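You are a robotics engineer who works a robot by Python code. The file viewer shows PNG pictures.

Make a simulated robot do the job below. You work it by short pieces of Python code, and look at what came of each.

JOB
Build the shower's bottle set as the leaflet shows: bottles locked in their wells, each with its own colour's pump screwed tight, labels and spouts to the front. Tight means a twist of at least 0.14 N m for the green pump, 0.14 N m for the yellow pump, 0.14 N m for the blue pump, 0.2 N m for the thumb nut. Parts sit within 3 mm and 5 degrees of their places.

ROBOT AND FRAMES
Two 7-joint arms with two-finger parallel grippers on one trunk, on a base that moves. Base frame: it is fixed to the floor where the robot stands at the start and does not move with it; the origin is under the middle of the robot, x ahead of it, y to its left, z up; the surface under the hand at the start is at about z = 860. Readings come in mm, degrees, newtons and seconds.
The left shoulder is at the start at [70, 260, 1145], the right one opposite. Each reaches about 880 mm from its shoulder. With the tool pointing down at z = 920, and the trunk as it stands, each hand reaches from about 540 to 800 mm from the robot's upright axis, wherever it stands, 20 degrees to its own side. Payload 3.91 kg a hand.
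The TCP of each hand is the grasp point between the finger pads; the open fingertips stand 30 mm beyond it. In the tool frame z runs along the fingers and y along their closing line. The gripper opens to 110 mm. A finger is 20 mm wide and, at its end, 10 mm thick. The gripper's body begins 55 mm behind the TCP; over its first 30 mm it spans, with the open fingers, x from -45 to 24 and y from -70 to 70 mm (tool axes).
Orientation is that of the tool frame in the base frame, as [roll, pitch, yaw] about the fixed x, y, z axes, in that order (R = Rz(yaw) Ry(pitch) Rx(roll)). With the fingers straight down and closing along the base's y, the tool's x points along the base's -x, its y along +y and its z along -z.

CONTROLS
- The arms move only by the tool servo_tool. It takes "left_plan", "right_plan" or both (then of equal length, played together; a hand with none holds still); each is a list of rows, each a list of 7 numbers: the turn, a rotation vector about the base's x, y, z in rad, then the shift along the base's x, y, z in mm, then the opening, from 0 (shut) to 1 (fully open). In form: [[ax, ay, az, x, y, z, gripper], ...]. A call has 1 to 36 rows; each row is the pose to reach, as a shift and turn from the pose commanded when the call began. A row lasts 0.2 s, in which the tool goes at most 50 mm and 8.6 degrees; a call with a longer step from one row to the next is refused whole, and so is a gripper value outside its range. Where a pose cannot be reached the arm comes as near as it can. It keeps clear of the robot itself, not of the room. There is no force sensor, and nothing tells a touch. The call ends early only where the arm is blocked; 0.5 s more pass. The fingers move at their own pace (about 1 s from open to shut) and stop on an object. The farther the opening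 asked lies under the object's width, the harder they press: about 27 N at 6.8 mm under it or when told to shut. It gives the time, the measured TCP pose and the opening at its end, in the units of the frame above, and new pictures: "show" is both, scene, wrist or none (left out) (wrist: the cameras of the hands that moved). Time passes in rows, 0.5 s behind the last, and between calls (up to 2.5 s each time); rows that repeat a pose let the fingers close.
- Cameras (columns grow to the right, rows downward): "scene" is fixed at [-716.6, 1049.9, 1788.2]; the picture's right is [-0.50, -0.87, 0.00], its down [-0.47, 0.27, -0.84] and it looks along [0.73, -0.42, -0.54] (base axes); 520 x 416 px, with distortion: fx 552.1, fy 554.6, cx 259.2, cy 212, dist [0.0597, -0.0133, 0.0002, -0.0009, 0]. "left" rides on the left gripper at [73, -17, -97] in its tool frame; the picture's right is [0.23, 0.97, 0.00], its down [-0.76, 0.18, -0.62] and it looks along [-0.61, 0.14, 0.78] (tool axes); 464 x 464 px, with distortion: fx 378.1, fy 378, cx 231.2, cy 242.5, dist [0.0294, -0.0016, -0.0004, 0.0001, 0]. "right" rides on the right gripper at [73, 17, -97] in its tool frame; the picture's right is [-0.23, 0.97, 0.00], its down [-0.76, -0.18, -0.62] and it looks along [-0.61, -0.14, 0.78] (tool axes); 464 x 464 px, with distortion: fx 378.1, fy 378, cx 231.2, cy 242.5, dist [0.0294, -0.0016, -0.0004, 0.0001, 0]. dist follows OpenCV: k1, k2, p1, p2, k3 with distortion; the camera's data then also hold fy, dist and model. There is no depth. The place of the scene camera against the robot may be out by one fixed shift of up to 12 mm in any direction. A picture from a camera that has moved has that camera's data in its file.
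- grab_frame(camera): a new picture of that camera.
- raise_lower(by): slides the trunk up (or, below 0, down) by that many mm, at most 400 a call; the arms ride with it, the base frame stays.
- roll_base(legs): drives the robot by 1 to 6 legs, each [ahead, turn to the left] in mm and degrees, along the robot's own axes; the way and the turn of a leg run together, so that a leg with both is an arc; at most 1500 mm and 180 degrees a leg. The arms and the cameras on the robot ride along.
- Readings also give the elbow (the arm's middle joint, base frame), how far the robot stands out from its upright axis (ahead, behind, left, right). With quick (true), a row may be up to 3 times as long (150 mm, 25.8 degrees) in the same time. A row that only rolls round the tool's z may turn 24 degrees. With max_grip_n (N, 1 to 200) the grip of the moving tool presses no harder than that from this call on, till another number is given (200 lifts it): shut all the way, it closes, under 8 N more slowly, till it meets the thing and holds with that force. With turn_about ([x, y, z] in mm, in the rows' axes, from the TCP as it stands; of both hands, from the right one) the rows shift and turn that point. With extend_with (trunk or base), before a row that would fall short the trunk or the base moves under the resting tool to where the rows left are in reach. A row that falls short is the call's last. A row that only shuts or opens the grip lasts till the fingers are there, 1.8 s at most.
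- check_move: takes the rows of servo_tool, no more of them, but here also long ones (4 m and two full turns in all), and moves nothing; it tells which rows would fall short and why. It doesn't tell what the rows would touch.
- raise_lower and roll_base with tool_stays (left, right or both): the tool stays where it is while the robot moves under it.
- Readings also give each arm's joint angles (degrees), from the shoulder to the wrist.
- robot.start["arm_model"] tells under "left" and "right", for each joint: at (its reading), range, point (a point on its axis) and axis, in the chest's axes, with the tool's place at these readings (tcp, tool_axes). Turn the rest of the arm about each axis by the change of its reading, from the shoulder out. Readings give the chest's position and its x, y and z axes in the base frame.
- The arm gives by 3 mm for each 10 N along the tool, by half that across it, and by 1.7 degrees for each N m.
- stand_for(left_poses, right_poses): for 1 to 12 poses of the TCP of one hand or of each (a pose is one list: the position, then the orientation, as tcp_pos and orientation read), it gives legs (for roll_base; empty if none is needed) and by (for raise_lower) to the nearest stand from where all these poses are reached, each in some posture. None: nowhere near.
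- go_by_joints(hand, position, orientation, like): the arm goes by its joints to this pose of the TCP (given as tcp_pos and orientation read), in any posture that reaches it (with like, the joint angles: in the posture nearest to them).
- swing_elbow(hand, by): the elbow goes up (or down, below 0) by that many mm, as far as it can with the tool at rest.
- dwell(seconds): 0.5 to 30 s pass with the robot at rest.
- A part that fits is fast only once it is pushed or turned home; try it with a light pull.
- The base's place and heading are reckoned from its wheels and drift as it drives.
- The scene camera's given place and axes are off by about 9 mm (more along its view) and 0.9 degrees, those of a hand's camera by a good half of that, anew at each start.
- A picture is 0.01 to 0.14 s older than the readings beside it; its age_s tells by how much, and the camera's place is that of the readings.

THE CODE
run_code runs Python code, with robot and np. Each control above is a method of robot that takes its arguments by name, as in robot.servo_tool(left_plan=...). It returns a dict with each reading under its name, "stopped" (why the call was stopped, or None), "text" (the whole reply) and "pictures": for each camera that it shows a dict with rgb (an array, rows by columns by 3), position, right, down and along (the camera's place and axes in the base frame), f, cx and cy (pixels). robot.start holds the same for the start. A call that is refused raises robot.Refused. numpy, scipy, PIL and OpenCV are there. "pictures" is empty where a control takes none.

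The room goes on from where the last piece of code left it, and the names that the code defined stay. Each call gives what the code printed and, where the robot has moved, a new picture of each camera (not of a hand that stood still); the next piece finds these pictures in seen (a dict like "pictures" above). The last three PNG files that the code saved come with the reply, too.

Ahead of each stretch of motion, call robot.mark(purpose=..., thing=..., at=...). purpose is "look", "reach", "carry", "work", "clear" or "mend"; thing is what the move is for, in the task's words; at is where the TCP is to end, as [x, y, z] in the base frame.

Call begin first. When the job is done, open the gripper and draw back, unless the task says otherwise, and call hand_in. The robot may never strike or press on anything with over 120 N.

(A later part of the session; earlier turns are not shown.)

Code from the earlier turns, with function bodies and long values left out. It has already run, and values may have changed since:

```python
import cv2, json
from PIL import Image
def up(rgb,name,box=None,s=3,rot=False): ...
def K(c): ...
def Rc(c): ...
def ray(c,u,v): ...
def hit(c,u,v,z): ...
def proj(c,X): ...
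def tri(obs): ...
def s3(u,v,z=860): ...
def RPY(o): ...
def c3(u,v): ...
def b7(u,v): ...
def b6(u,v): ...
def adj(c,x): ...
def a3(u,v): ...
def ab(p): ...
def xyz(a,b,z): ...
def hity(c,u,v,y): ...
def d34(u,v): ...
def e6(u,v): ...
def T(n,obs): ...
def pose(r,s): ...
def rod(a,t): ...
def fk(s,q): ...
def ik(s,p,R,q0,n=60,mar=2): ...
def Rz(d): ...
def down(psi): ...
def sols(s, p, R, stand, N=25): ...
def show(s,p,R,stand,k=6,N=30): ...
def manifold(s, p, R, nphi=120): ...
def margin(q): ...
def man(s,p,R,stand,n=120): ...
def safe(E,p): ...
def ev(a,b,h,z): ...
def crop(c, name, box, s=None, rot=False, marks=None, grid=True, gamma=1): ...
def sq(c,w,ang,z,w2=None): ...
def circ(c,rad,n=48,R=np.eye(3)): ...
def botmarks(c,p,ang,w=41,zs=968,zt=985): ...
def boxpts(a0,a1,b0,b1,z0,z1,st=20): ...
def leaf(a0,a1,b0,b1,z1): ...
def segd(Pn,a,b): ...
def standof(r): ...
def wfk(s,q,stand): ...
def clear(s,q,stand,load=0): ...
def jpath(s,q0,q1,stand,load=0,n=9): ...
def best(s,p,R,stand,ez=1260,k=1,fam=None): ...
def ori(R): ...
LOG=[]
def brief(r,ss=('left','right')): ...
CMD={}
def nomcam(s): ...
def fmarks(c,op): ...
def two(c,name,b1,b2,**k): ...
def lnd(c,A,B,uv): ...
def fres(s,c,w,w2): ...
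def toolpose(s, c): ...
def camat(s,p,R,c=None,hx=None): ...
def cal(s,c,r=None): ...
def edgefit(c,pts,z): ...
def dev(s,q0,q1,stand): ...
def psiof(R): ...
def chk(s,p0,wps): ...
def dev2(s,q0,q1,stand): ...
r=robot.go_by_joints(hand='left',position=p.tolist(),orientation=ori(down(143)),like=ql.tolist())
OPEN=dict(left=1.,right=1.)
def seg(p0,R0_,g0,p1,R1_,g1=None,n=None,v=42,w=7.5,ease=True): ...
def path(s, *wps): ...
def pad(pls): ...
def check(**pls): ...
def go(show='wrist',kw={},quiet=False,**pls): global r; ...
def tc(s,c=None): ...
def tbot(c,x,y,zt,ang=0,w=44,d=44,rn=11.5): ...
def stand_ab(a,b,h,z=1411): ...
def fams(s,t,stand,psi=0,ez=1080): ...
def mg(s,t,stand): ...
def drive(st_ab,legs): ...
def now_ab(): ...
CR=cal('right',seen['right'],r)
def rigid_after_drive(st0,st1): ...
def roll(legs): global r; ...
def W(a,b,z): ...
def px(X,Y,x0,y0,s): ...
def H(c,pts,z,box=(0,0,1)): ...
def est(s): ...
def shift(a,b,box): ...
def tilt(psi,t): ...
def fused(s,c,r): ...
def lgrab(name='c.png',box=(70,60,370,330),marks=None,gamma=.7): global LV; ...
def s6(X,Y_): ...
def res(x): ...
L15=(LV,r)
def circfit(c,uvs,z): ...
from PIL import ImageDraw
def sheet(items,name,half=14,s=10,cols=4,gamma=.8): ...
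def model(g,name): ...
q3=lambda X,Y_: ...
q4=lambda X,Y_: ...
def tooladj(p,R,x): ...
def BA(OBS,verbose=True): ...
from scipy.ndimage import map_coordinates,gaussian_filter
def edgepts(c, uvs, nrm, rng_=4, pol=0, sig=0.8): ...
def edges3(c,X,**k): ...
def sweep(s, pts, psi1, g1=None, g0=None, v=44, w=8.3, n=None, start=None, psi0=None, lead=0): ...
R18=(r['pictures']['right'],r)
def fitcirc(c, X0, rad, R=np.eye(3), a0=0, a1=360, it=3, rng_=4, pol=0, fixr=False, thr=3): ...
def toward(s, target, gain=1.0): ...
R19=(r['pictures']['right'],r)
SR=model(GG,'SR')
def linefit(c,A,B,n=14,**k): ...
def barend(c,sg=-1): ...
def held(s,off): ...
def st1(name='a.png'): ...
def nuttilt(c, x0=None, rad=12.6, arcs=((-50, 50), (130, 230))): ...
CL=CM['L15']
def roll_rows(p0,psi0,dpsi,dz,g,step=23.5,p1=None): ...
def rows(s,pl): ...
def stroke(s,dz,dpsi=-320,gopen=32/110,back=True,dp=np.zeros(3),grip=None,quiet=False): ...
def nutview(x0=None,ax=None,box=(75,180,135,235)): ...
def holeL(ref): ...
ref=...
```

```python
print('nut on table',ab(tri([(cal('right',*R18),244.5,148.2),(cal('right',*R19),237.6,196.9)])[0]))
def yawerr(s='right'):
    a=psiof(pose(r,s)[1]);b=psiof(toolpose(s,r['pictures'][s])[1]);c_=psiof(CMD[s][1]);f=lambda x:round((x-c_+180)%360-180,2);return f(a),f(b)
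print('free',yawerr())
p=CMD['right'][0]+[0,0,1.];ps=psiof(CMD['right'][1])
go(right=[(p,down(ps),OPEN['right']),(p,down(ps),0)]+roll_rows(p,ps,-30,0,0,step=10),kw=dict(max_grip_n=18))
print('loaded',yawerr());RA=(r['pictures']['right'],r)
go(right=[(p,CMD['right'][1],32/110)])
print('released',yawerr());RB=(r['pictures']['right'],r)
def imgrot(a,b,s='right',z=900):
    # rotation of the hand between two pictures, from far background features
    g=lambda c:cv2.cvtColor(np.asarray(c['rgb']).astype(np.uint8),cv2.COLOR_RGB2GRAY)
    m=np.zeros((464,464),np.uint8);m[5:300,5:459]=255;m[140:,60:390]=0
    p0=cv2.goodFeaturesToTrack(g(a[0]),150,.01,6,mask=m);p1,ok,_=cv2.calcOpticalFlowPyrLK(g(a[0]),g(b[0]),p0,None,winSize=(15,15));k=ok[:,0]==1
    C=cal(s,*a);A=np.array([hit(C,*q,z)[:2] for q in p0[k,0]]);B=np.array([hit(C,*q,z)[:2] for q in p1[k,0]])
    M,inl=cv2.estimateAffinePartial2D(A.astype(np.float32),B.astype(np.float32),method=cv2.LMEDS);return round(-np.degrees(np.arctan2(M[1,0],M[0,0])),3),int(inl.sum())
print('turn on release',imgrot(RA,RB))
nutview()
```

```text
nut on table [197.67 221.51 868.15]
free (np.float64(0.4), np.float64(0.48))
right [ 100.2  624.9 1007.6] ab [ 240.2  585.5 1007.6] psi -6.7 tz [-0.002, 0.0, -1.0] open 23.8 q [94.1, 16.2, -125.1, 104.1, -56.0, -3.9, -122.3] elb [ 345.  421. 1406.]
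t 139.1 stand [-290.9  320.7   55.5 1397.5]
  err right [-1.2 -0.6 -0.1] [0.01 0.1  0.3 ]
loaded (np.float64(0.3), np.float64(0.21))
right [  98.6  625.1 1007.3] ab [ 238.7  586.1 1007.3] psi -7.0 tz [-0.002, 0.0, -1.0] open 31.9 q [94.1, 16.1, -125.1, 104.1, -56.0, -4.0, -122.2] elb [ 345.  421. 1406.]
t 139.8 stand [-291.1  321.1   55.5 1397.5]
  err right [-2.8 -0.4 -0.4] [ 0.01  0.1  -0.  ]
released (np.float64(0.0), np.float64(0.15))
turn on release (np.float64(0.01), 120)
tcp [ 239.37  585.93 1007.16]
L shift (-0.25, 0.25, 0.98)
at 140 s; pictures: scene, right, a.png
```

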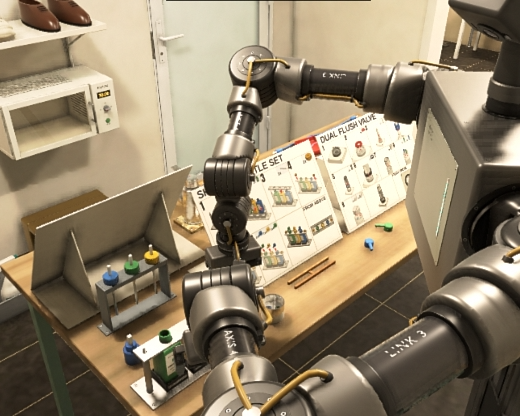

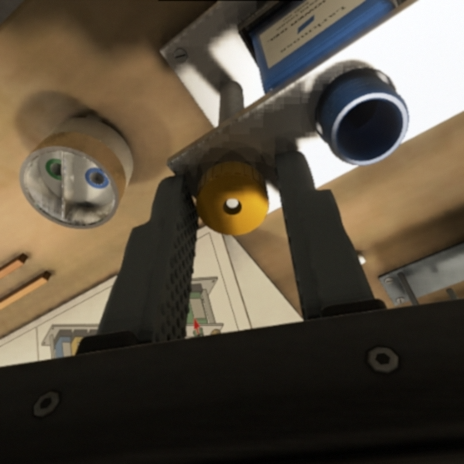

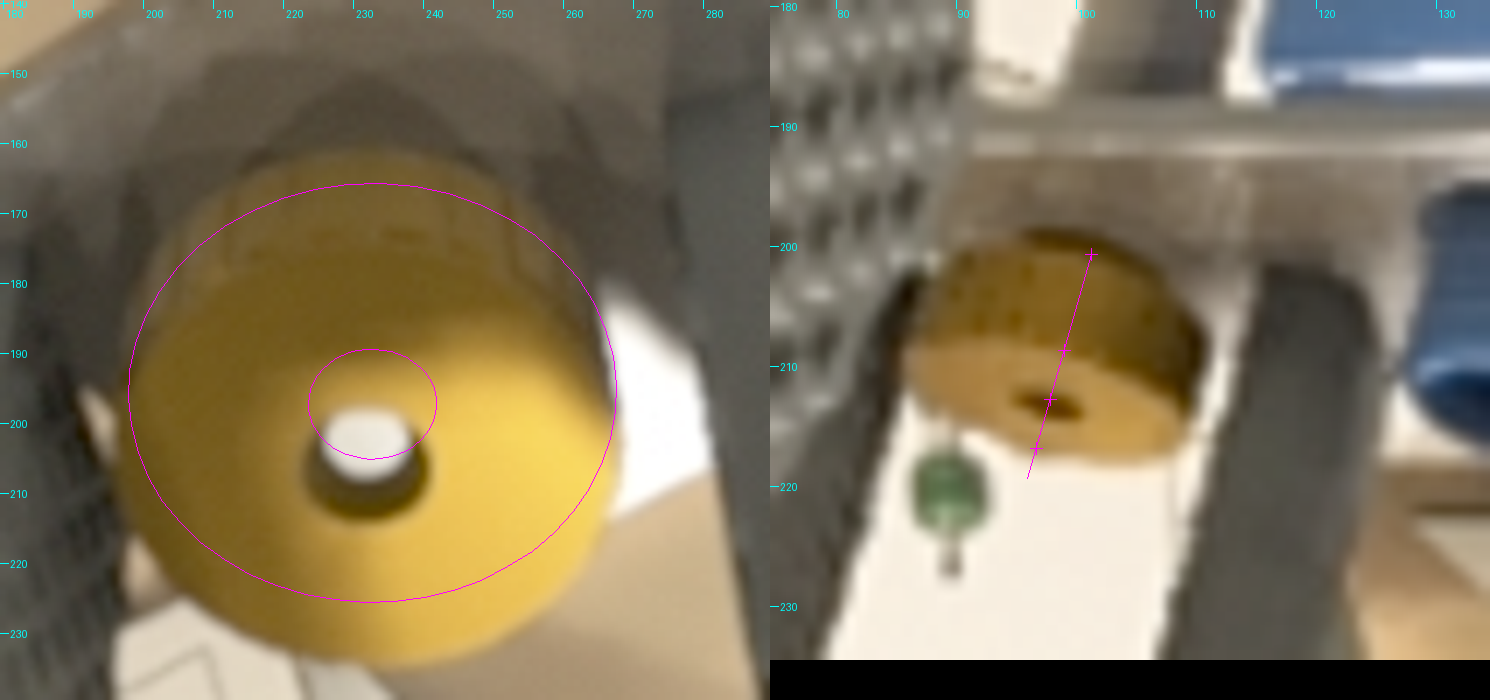

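```python
ent=[e for e in LOG if e[0]=='right' and e[2]['time_s']>84]
print([round(e[2]['time_s'],1) for e in ent])
sheet([(str(round(e[2]['time_s'])),e[1],(232,202)) for e in ent],'a.png',half=15,s=9,gamma=.5)
ims=[crop(e[1],None,(190,150,275,200),s=7,gamma=.5) for e in ent[-6:]]
out=Image.new('RGB',(1200,1060))
for i,im in enumerate(ims): out.paste(im,(600*(i%2),353*(i//2)))
out.save('b.png')
```

```text
[84.2, 88.3, 92.0, 99.7, 107.6, 115.1, 122.1, 129.4, 137.1, 139.1, 139.8]
at 140 s; pictures: a.png, b.png
```

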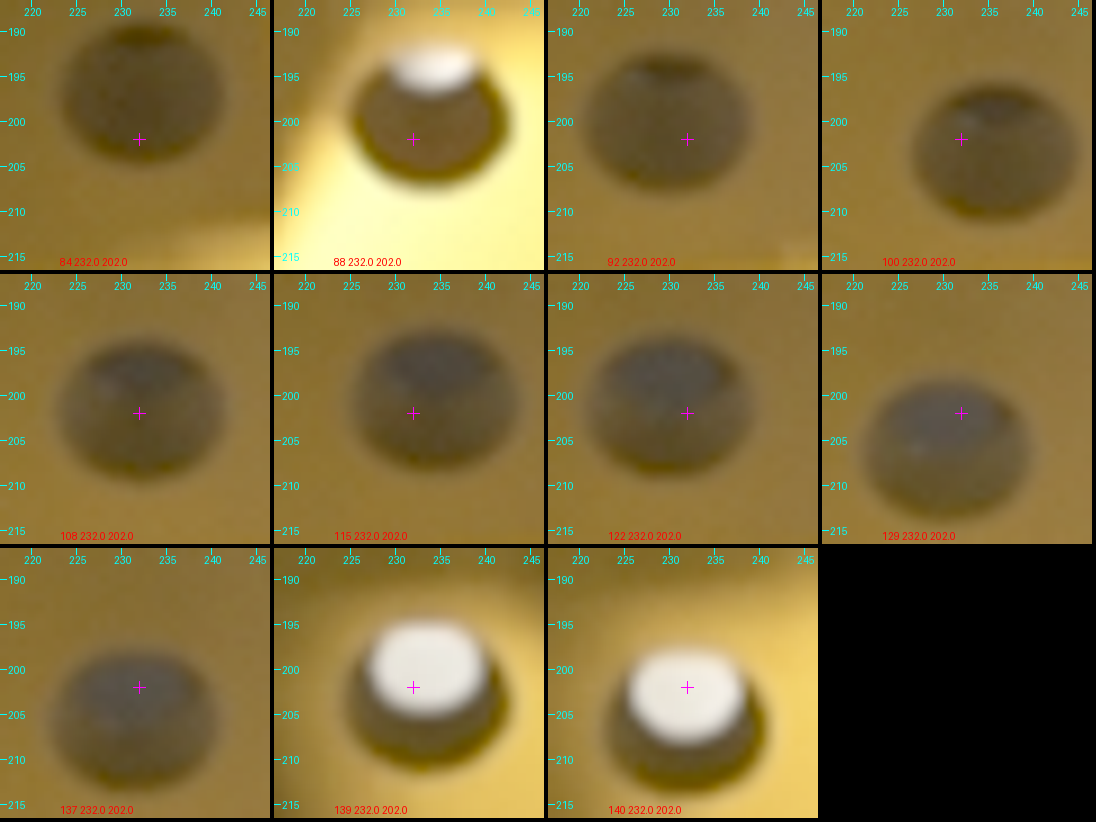

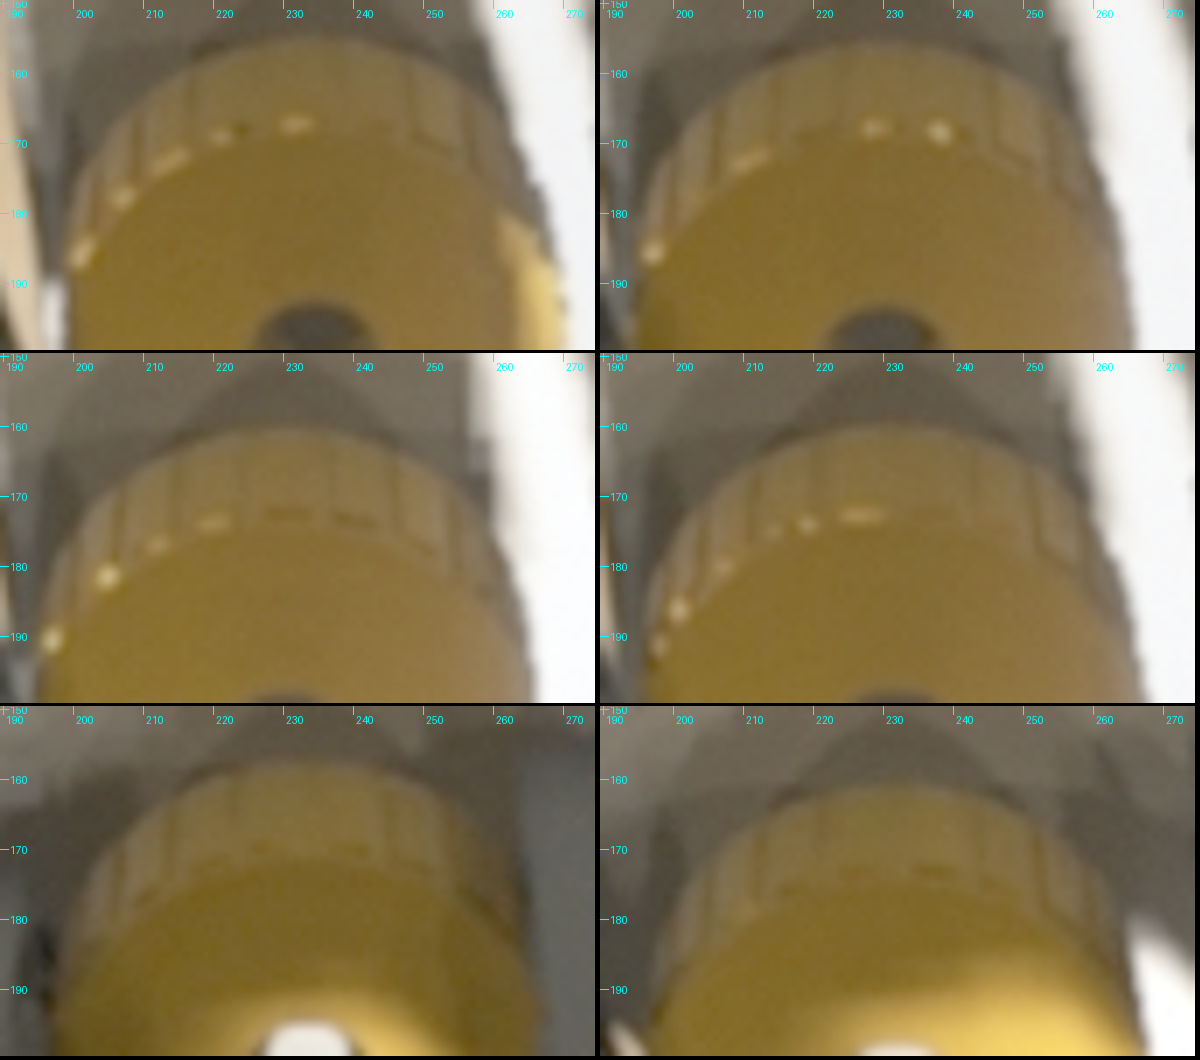

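```python
p=CMD['right'][0]+xyz(.3,0,.5);ps=psiof(CMD['right'][1])
go(right=[(p,down(ps),OPEN['right']),(p,down(ps),0)]+roll_rows(p,ps,-288,-.5,0))
print('loaded',yawerr());RC=(r['pictures']['right'],r)
def ribs(ps_,name='b.png'):
    ims=[crop(e,None,(190,150,275,220),s=7,gamma=.5) for e in ps_]
    out=Image.new('RGB',(1200,493*((len(ims)+1)//2)))
    for i,im in enumerate(ims): out.paste(im,(600*(i%2),493*(i//2)))
    out.save(name)
ribs([RA[0],RC[0]])
```

```text
right [ 100.6  626.9 1008.4] ab [ 241.1  587.4 1008.4] psi 64.9 tz [-0.009, -0.002, -1.0] open 24.4 q [82.5, 21.1, -106.1, 100.9, -72.5, -10.0, 159.8] elb [ 352.  396. 1349.]
t 143.7 stand [-292.9  321.8   55.5 1404.2]
  err right [-1.1  1.3  0.7] [-0.1   0.49 -0.1 ]
loaded (np.float64(-0.1), np.float64(-0.12))
at 144 s; pictures: scene, right, b.png
```

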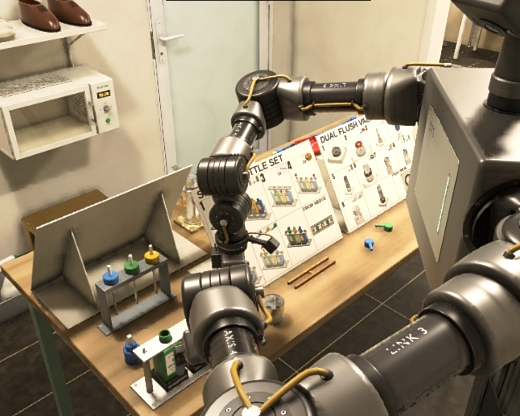

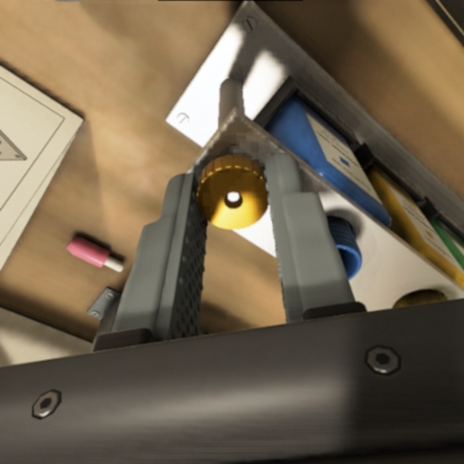

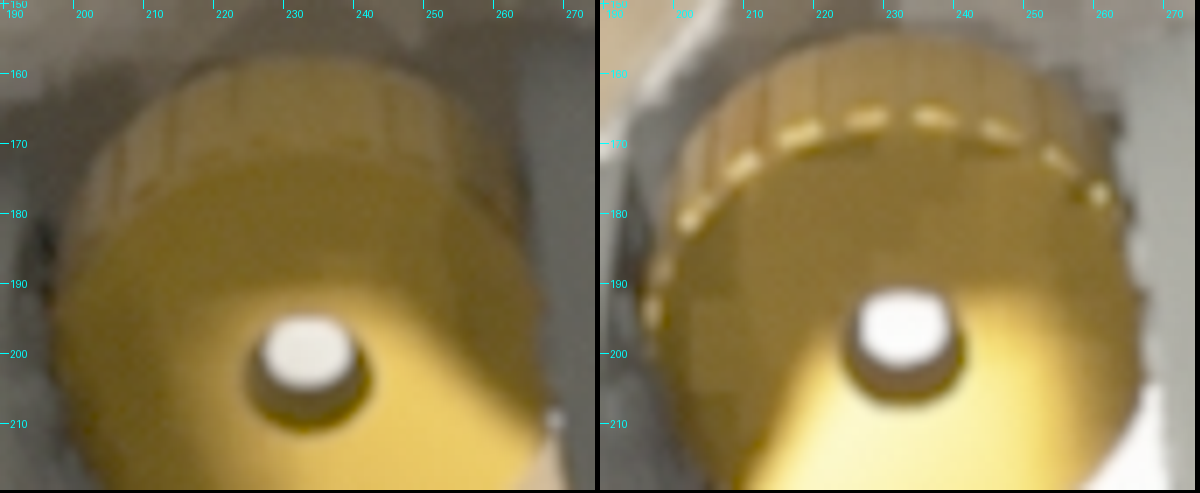

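```python
ent=[e for e in LOG if e[0]=='right' and e[2]['time_s']>84]
import matplotlib
```

```text
Traceback (most recent call last):
  File "code87", line 3, in <module>
    import matplotlib
ModuleNotFoundError: No module named 'matplotlib'
at 144 s; pictures: none, as the robot has not moved
```

```python
ent=[e for e in LOG if e[0]=='right' and e[2]['time_s']>84]
cen=[(232.2,196.8),(233.8,199.7),(229.9,200.2),(235.8,203.5),(232.3,201.8),(234.3,201),(230,201.3),(230.3,206.2),(231.3,205.8),(233.4,203),(231.8,205.7),(233,199.3)]
out=Image.new('RGB',(4*300,3*300))
for i,(e,cc) in enumerate(zip(ent,cen)):
    a=np.asarray(e[1]['rgb']).astype(np.float32);M=np.array([[12,0,150-12*cc[0]],[0,12,150-12*cc[1]]],np.float32)
    w=cv2.warpAffine(a,M,(300,300),flags=cv2.INTER_CUBIC);g=w.sum(2);m=np.hypot(*np.mgrid[-150:150,-150:150]*np.array([1.15,1])[:,None,None])<85
    lo,hi=np.percentile(g[m],[1,99]);im=Image.fromarray(np.clip((g-lo)/(hi-lo)*220+15,0,255).astype(np.uint8)).convert('RGB');d=ImageDraw.Draw(im);d.text((5,5),str(round(e[2]['time_s'])),fill='red')
    for k in range(-8,9,2): d.line([146,150+12*k,154,150+12*k],fill='magenta' if k else 'cyan')
    out.paste(im,(300*(i%4),300*(i//4)))
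out.save('a.png')
```

```text
at 144 s; pictures: a.png
```

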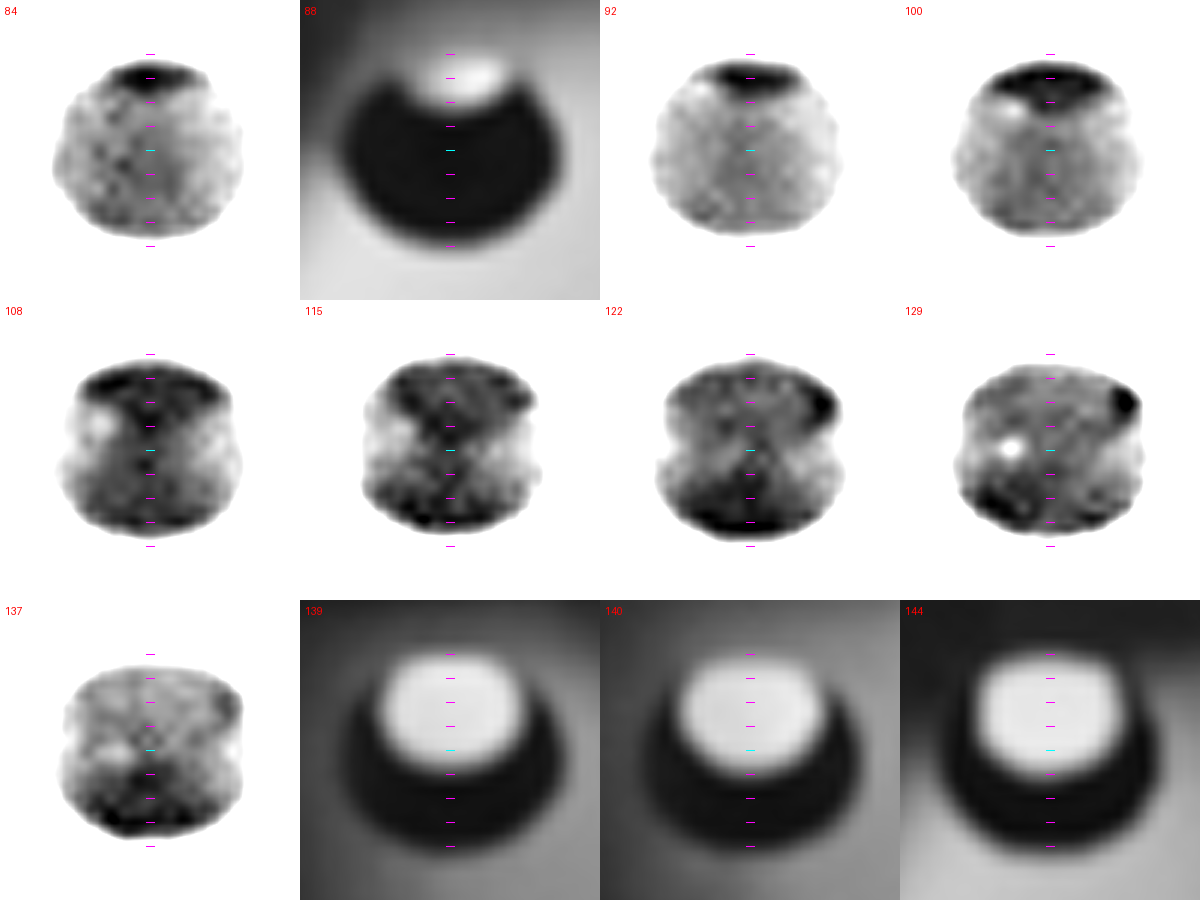

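```python
p=CMD['right'][0];ps=psiof(CMD['right'][1])
go(right=[(p,down(ps),0),(p,down(ps-3.5),0),(p,down(ps-7),0)],kw=dict(max_grip_n=22))
print('loaded',yawerr());RD=(r['pictures']['right'],r)
ribs([RC[0],RD[0]]);print(imgrot(RC,RD))
def ring(c,cen,rad,z,a=np.arange(-75,75.1,.5)):
    t=np.radians(a);uv=proj(c,np.c_[cen[0]+rad*np.cos(t),cen[1]+rad*np.sin(t),t*0+z]);g=np.asarray(c['rgb']).astype(float).sum(2)
    v=map_coordinates(g,[uv[:,1],uv[:,0]],order=3);return v-gaussian_filter(v,20)
def phase(pic):
    c=tc('right',pic);o=fitcirc(c,hit(c,233,199.3,20),3.2,rng_=2,a0=90,a1=270,fixr=True)[0];a=np.arange(-60,60.1,.5);best=[]
    for rad in(12.7,13.1,13.5):
        v=ring(c,o,rad,20.3,a)*np.hanning(len(a));F=[(v*np.exp(-1j*N*np.radians(a))).sum() for N in range(20,34)];k=int(np.argmax(np.abs(F)));f=F[4];best.append((20+k,int(abs(f)),round(-np.degrees(np.angle(f))/24,1)))
    return o,best
print(phase(RC[0]),phase(RD[0]))
```

```text
right [ 100.9  626.8 1008.2] ab [ 241.4  587.2 1008.2] psi 57.7 tz [-0.006, 0.006, -1.0] open 24.1 q [81.9, 21.4, -105.1, 101.2, -73.2, -10.9, 166.8] elb [ 355.  393. 1343.]
t 144.6 stand [-293.2  321.9   55.5 1404.2]
  err right [-0.8  1.2  0.5] [ 0.35  0.37 -0.3 ]
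loaded (np.float64(-0.3), np.float64(-0.28))
(np.float64(-6.442), 106)
(array([ 0.62, -0.31, 20.  ]), [(25, 3620, np.float64(5.4)), (25, 5168, np.float64(5.3)), (25, 2342, np.float64(5.4))]) (array([ 0.61, -0.31, 20.  ]), [(25, 3277, np.float64(-0.9)), (25, 3957, np.float64(-0.8)), (25, 1504, np.float64(-0.6))])
at 145 s; pictures: scene, right, b.png
```

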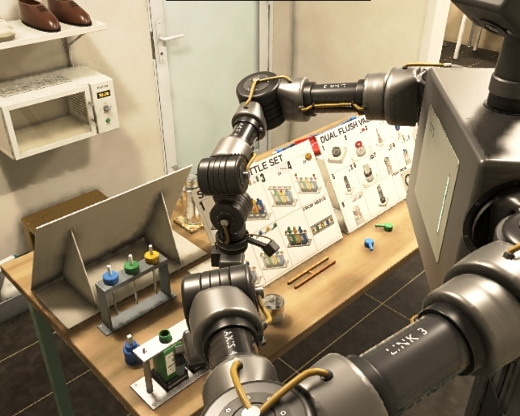

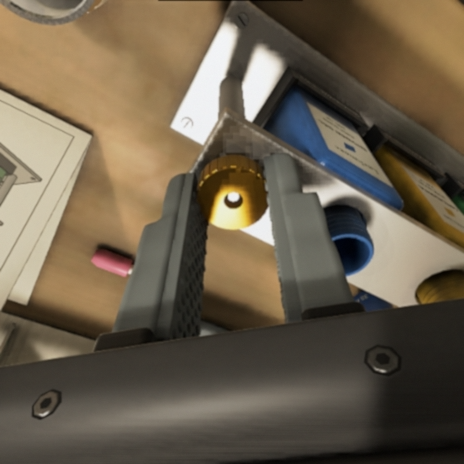

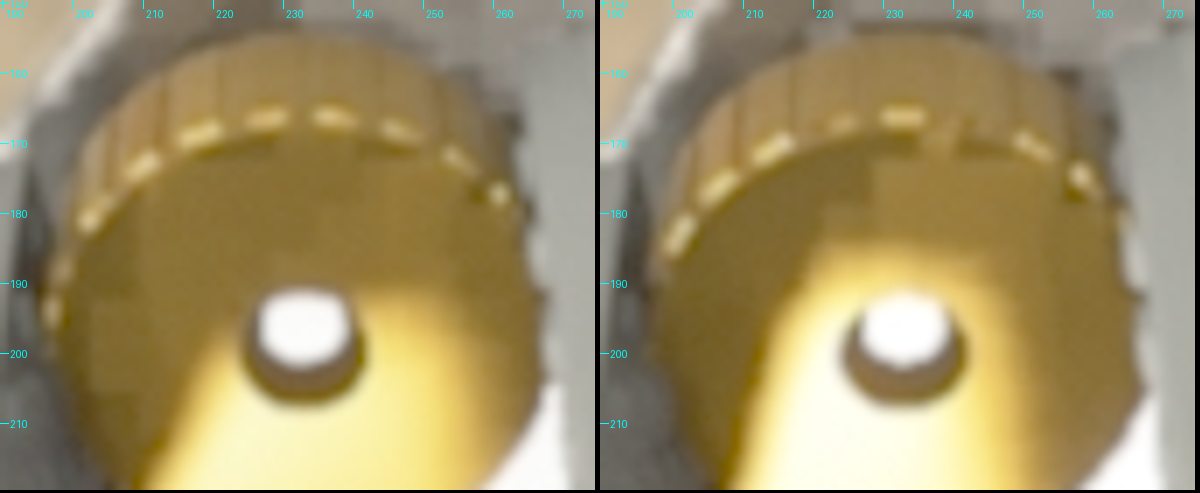

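```python
p=CMD['right'][0];R=CMD['right'][1];e0=est('right')
go(right=[(p+[0,0,3.5],R,0),(p+[0,0,7],R,0)])
RE=(r['pictures']['right'],r);print('rise',est('right')-e0,'nut in hand px',shift(RD[0],RE[0],(218,186,248,212)),'bar px',shift(RD[0],RE[0],(210,95,260,140)))
ribs([RD[0],RE[0]])
```

```text
right [  99.8  626.5 1008.9] ab [ 240.2  587.2 1008.9] psi 57.4 tz [-0.004, 0.003, -1.0] open 23.7 q [82.0, 21.5, -104.9, 101.5, -73.5, -10.8, 167.5] elb [ 355.  393. 1343.]
t 145.2 stand [-290.7  323.1   55.5 1403.8]
  err right [-1.9  0.9 -5.8] [ 0.16  0.25 -0.6 ]
rise [0.63 0.14 0.74] nut in hand px (0.0, -1.75, 0.99) bar px (0.25, -0.75, 0.99)
at 145 s; pictures: scene, b.png
```

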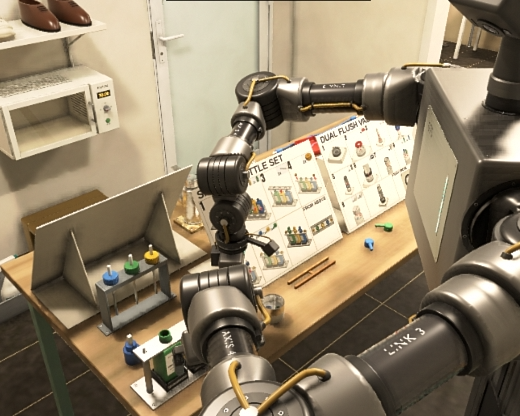

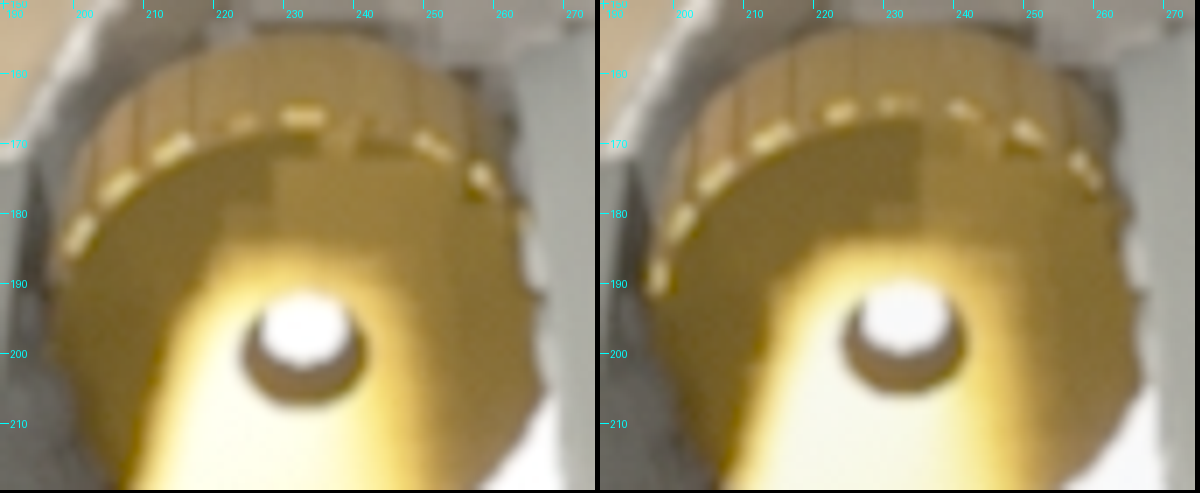

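```python
print('nut2 old frame',ab(hit(CR,68.7,211.5,873)),'plate corner',ab(hit(CR,101,195,878)),ab(hit(CR,81.5,247.5,878)))
p=CMD['right'][0];ps=psiof(CMD['right'][1])
robot.mark(purpose="clear",thing="thumb nut",at=(p+[0,0,45]).tolist())
pr=[(p-[0,0,4],down(ps),.38)]+sweep('right',[p+[0,0,20],p+xyz(0,-30,45)],ps+60,g0=.38,start=p-[0,0,4],n=4,lead=1)
print(check(right=pr))
go(right=pr)
lgrab(box=(60,170,200,260))
robot.mark(purpose="reach",thing="second thumb nut",at=xyz(262,-335,892).tolist())
roll([[0,-30]])
```

```text
nut2 old frame [ 264.61 -348.21  873.  ] plate corner [ 321.08 -384.79  878.  ] [ 205.91 -384.1   878.  ]
every row is in reach
Traceback (most recent call last):
  File "code91", line 7, in <module>
    go(right=pr)
    ~~^^^^^^^^^^
  File "code32", line 31, in go
    r=robot.servo_tool(show=show,**kw,**{s+'_plan':rows(s,v) for s,v in pls.items()})
Refused: row 3 steps farther than a row can; nothing moved
at 145 s; pictures: scene
```

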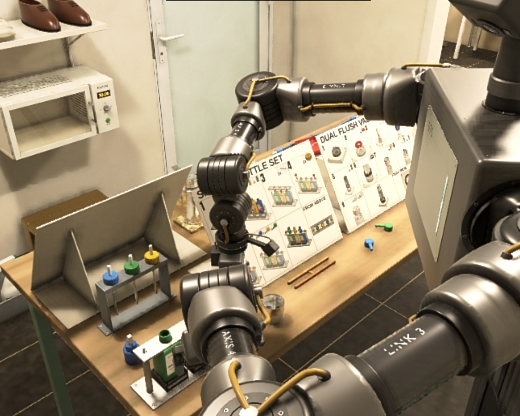

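```python
robot.mark(purpose="clear",thing="thumb nut",at=(p+[0,0,45]).tolist())
pr=[(p-[0,0,4],down(ps),.38)]+sweep('right',[p+[0,0,20],p+xyz(0,-30,45)],ps+60,g0=.38,start=p-[0,0,4],n=5,lead=1)
go(right=pr)
lgrab(box=(60,170,200,260))
robot.mark(purpose="reach",thing="second thumb nut",at=xyz(262,-335,892).tolist())
roll([[0,-30]])
```

```text
Traceback (most recent call last):
  File "code92", line 4, in <module>
    go(right=pr)
    ~~^^^^^^^^^^
  File "code32", line 31, in go
    r=robot.servo_tool(show=show,**kw,**{s+'_plan':rows(s,v) for s,v in pls.items()})
Refused: row 3 steps farther than a row can; nothing moved
at 145 s; pictures: scene
```

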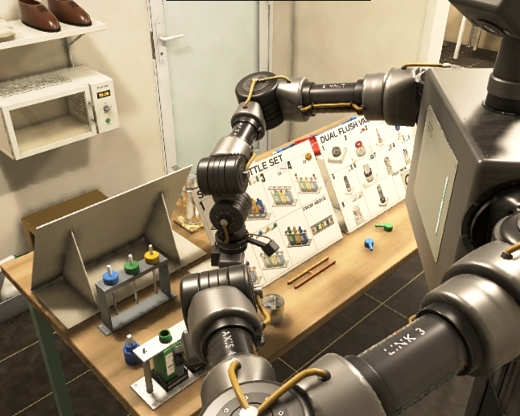

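```python
robot.mark(purpose="clear",thing="thumb nut",at=(p+[0,0,45]).tolist())
pr=[(p-[0,0,4],down(ps),.38)]+sweep('right',[p+[0,0,20],p+xyz(0,-30,45)],ps+26,g0=.38,start=p-[0,0,4],n=5,lead=1)
go(right=pr)
lgrab(box=(60,170,200,260))
robot.mark(purpose="reach",thing="second thumb nut",at=xyz(262,-335,892).tolist())
roll([[0,-30]])
```

```text
right [ 105.9  597.8 1061.9] ab [ 239.6  557.8 1061.9] psi 84.3 tz [-0.005, 0.006, -1.0] open 42.2 q [90.9, 24.8, -110.1, 112.5, -71.0, -6.6, 147.5] elb [ 369.  378. 1404.]
t 146.9 stand [-293.   321.3   55.5 1410.3]
  err right [-2.6  1.4  2.2] [0.33 0.27 0.3 ]
left [  61.9  655.7 1110.2] ab [ 210.   624.2 1110.2] psi -41.5 tz [0.37, -0.332, -0.868] open 109.9 q [82.1, 43.3, -94.6, 123.1, -54.5, -14.8, 95.4] elb [  39.  945. 1370.]
right [ 190.6  362.4 1060.4] ab [ 268.3  309.3 1060.4] psi 54.6 tz [-0.002, 0.003, -1.0] open 42.2 q [90.9, 24.7, -110.1, 112.3, -71.2, -6.6, 147.6] elb [ 292.   90. 1407.]
t 149.2 stand [-292.5  321.5   25.8 1410.5]
ab [-211.4  379.8   12.6]
  err right [-2.   1.   0.7] [0.2  0.1  0.31]
  err left [-1.7  1.4  0.2] [ 0.    0.26 -0.09]
at 149 s; pictures: scene, right, left, c.png
```

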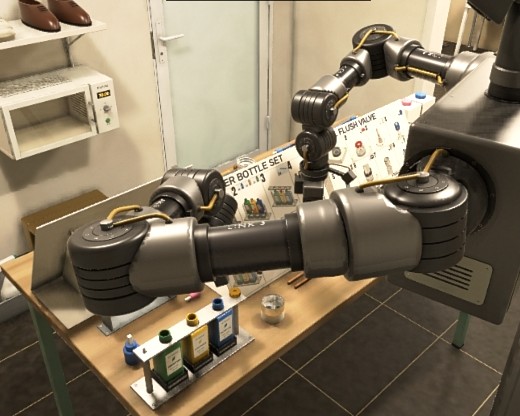

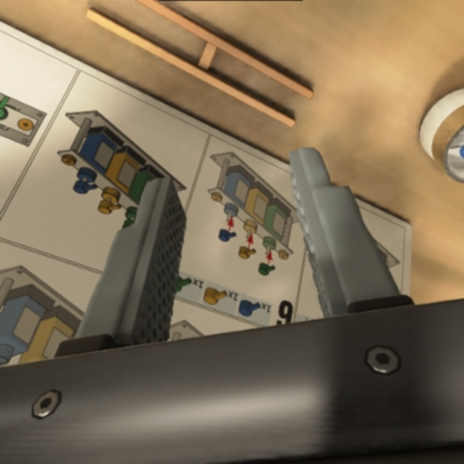

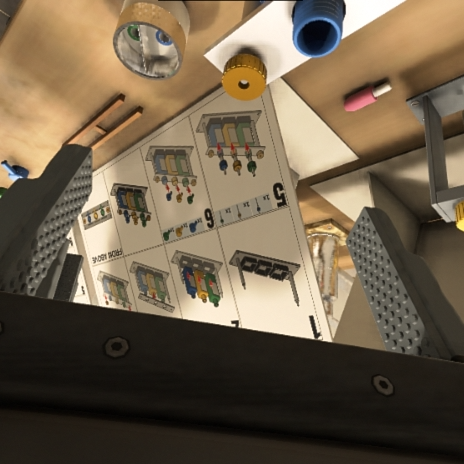

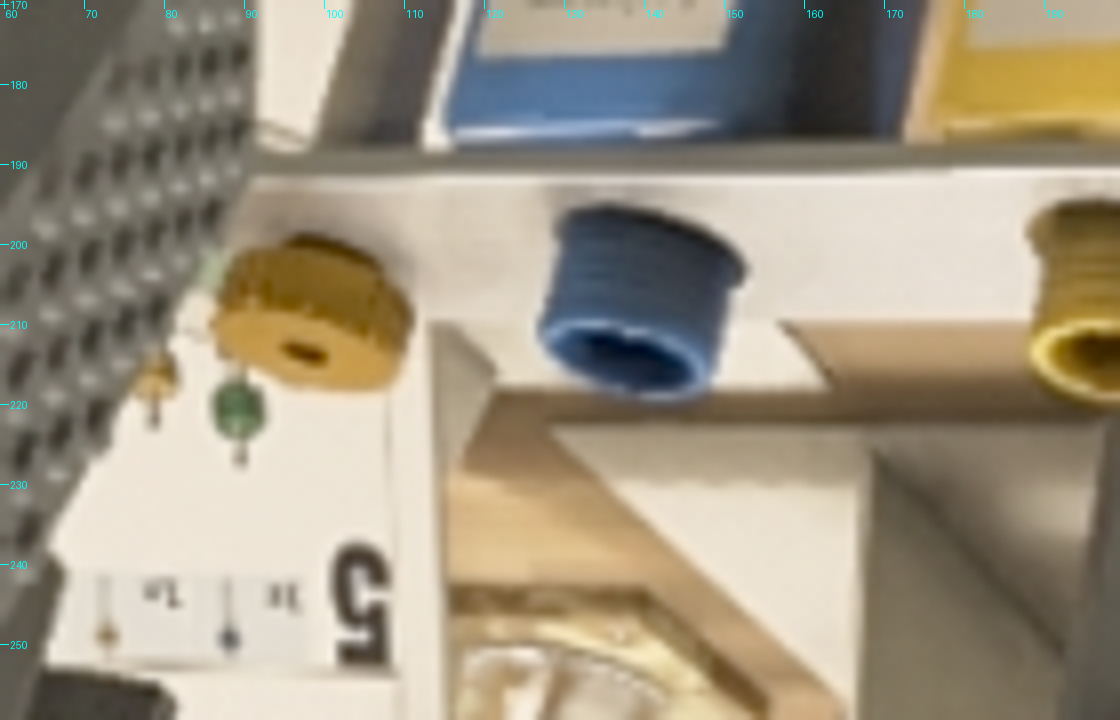

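```python
L22=LV;L23=(seen['left'],r);R23=(seen['right'],r)
sh=shift(L15[0],L22,(120,120,170,180));print(sh)
ax=np.array([SR[0],SR[1],0])+xyz(.3,-.6,0)
mk=lambda c,ax,sh=(0,0):[(proj(c,circ(ax+[0,0,z],rad))+sh[:2],col) for z,rad,col in[(990,12.4,'magenta'),(980.5,12.9,'magenta'),(974.7,6,'cyan'),(990,3.2,'magenta')]]
crop(L22,'a.png',(80,188,120,228),s=24,marks=mk(CL,ax,sh),gamma=.6)
C=cal('left',*L23);h=hit(C,243.8,85.5,990);print(ab(h),fitcirc(C,h,12.4,a0=-60,a1=90))
crop(C,'b.png',(205,40,285,120),marks=mk(C,h*[1,1,0]),gamma=.6)
c=tc('right',RC[0]);print(fitcirc(c,hit(c,233,199.3,18.2),12.4,a0=110,a1=250))
crop(R23[0],'c.png',(0,40,320,340),gamma=.7)
```

```text
(-0.25, 0.5, 0.99)
[241.56 585.71 990.  ] (array([ 99.88, 625.66, 990.  ]), np.float64(13.0), 0.09, 57)
(array([ 1.79, -0.24, 18.2 ]), np.float64(12.35), 0.05, 57)
at 149 s; pictures: a.png, b.png, c.png
```

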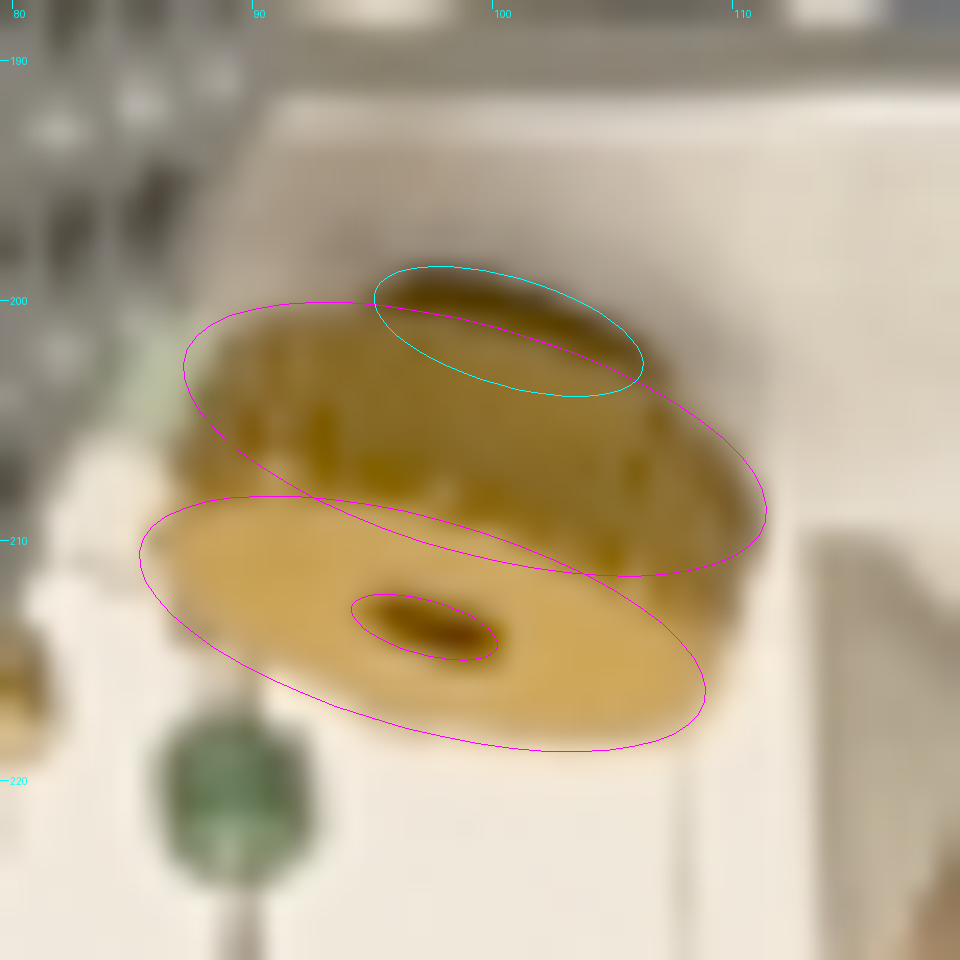

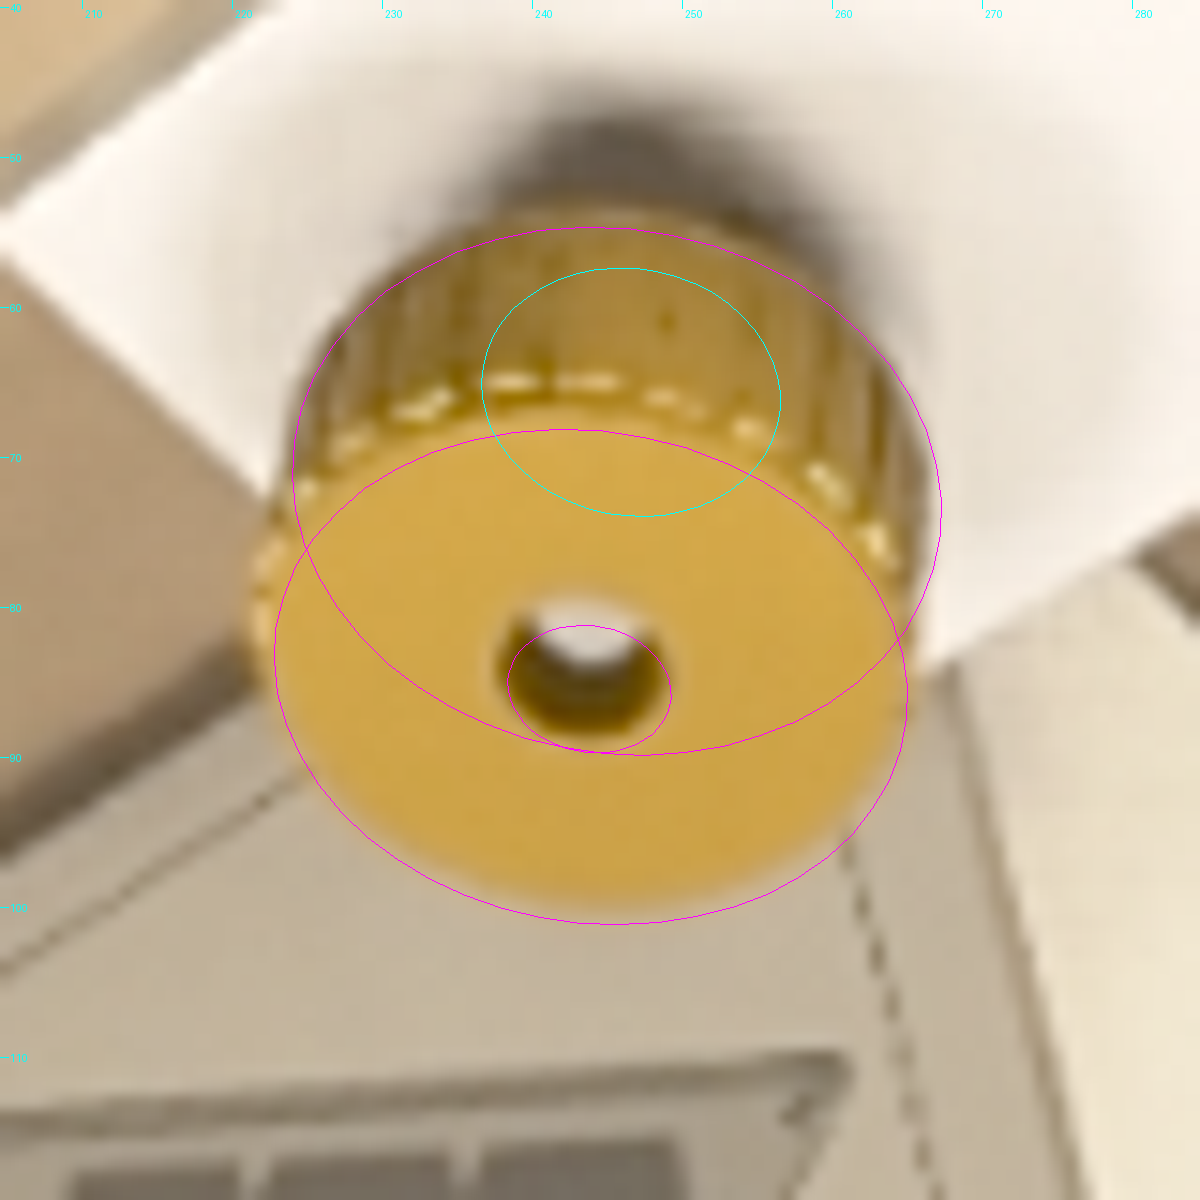

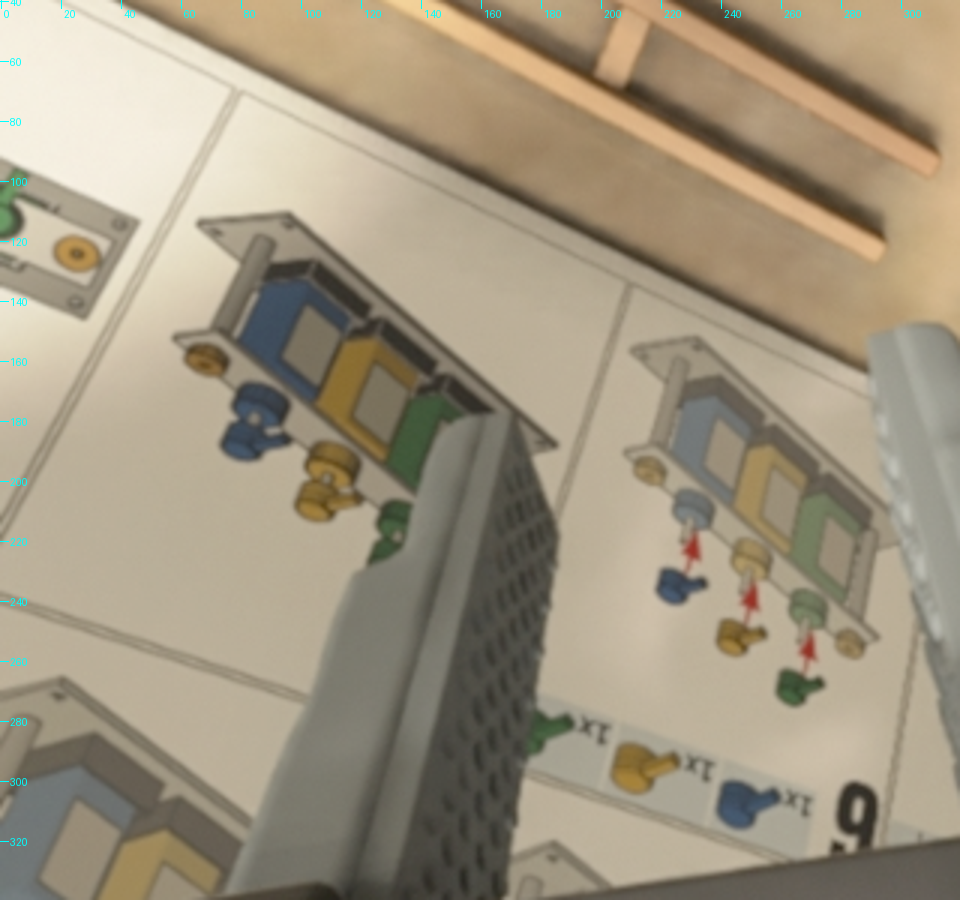

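```python
N2=xyz(262,-338,0)
pr=sweep('right',[xyz(250,100,1020),xyz(245,-150,980),N2+[0,0,942]],238,g1=.38)
t=check(right=pr+[(N2+[0,0,894],down(238),.38)]);print(len(pr),t)
if t=='every row is in reach':
    robot.mark(purpose="reach",thing="second thumb nut",at=(N2+[0,0,894]).tolist())
    go(right=pr)
```

```text
24 every row is in reach
right [ 331.9 -268.3  944.3] ab [ 261.9 -337.   944.3] psi -121.8 tz [-0.001, 0.002, -1.0] open 42.2 q [67.6, 71.7, -127.2, 42.6, -38.0, 33.0, -132.7] elb [ 113. -172. 1338.]
t 154.5 stand [-291.8  320.9   25.8 1408.2]
  err right [-0.4  0.9  2.3] [0.14 0.03 0.2 ]
at 155 s; pictures: scene, right
```

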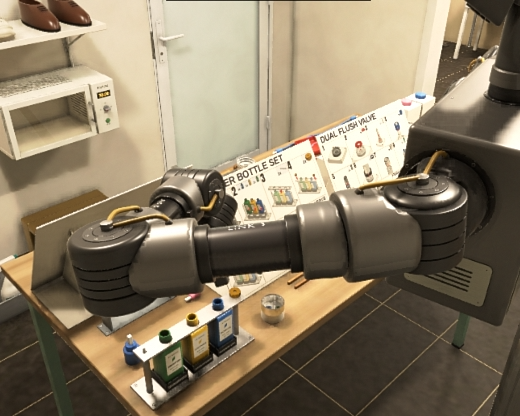

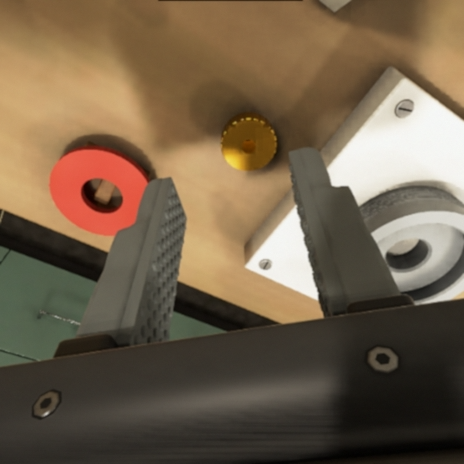

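```python
R24=(r['pictures']['right'],r);C=cal('right',*R24);print(ab(est('right')))
X=hit(C,249.5,145,874.6);o=fitcirc(C,X,12.35,a0=140,a1=320);print(o,ab(o[0]));o2=fitcirc(C,X,12.35,a0=0,a1=360);print(o2,ab(o2[0]));print(fitcirc(C,o2[0],3.2,rng_=2,thr=1))
print('plate',ab(hit(C,246,263,878)),ab(hit(C,390,69,878)))
crop(C,'a.png',(210,105,290,185),marks=[proj(C,circ(o2[0],12.35)),(proj(C,circ(o2[0]-[0,0,9.5],12.9)),'cyan')],gamma=.7)
```

```text
[ 261.36 -336.69  944.4 ]
(array([ 334.99, -273.85,  874.6 ]), np.float64(12.72), 0.05, 60) [ 263.61 -343.11  874.6 ]
(array([ 335.03, -273.81,  874.6 ]), np.float64(12.75), 0.09, 58) [ 263.65 -343.08  874.6 ]
(array([ 334.44, -274.31,  874.6 ]), np.float64(3.18), 0.12, 54)
plate [ 205.52 -379.92  878.  ] [ 320.12 -371.87  878.  ]
at 155 s; pictures: a.png
```

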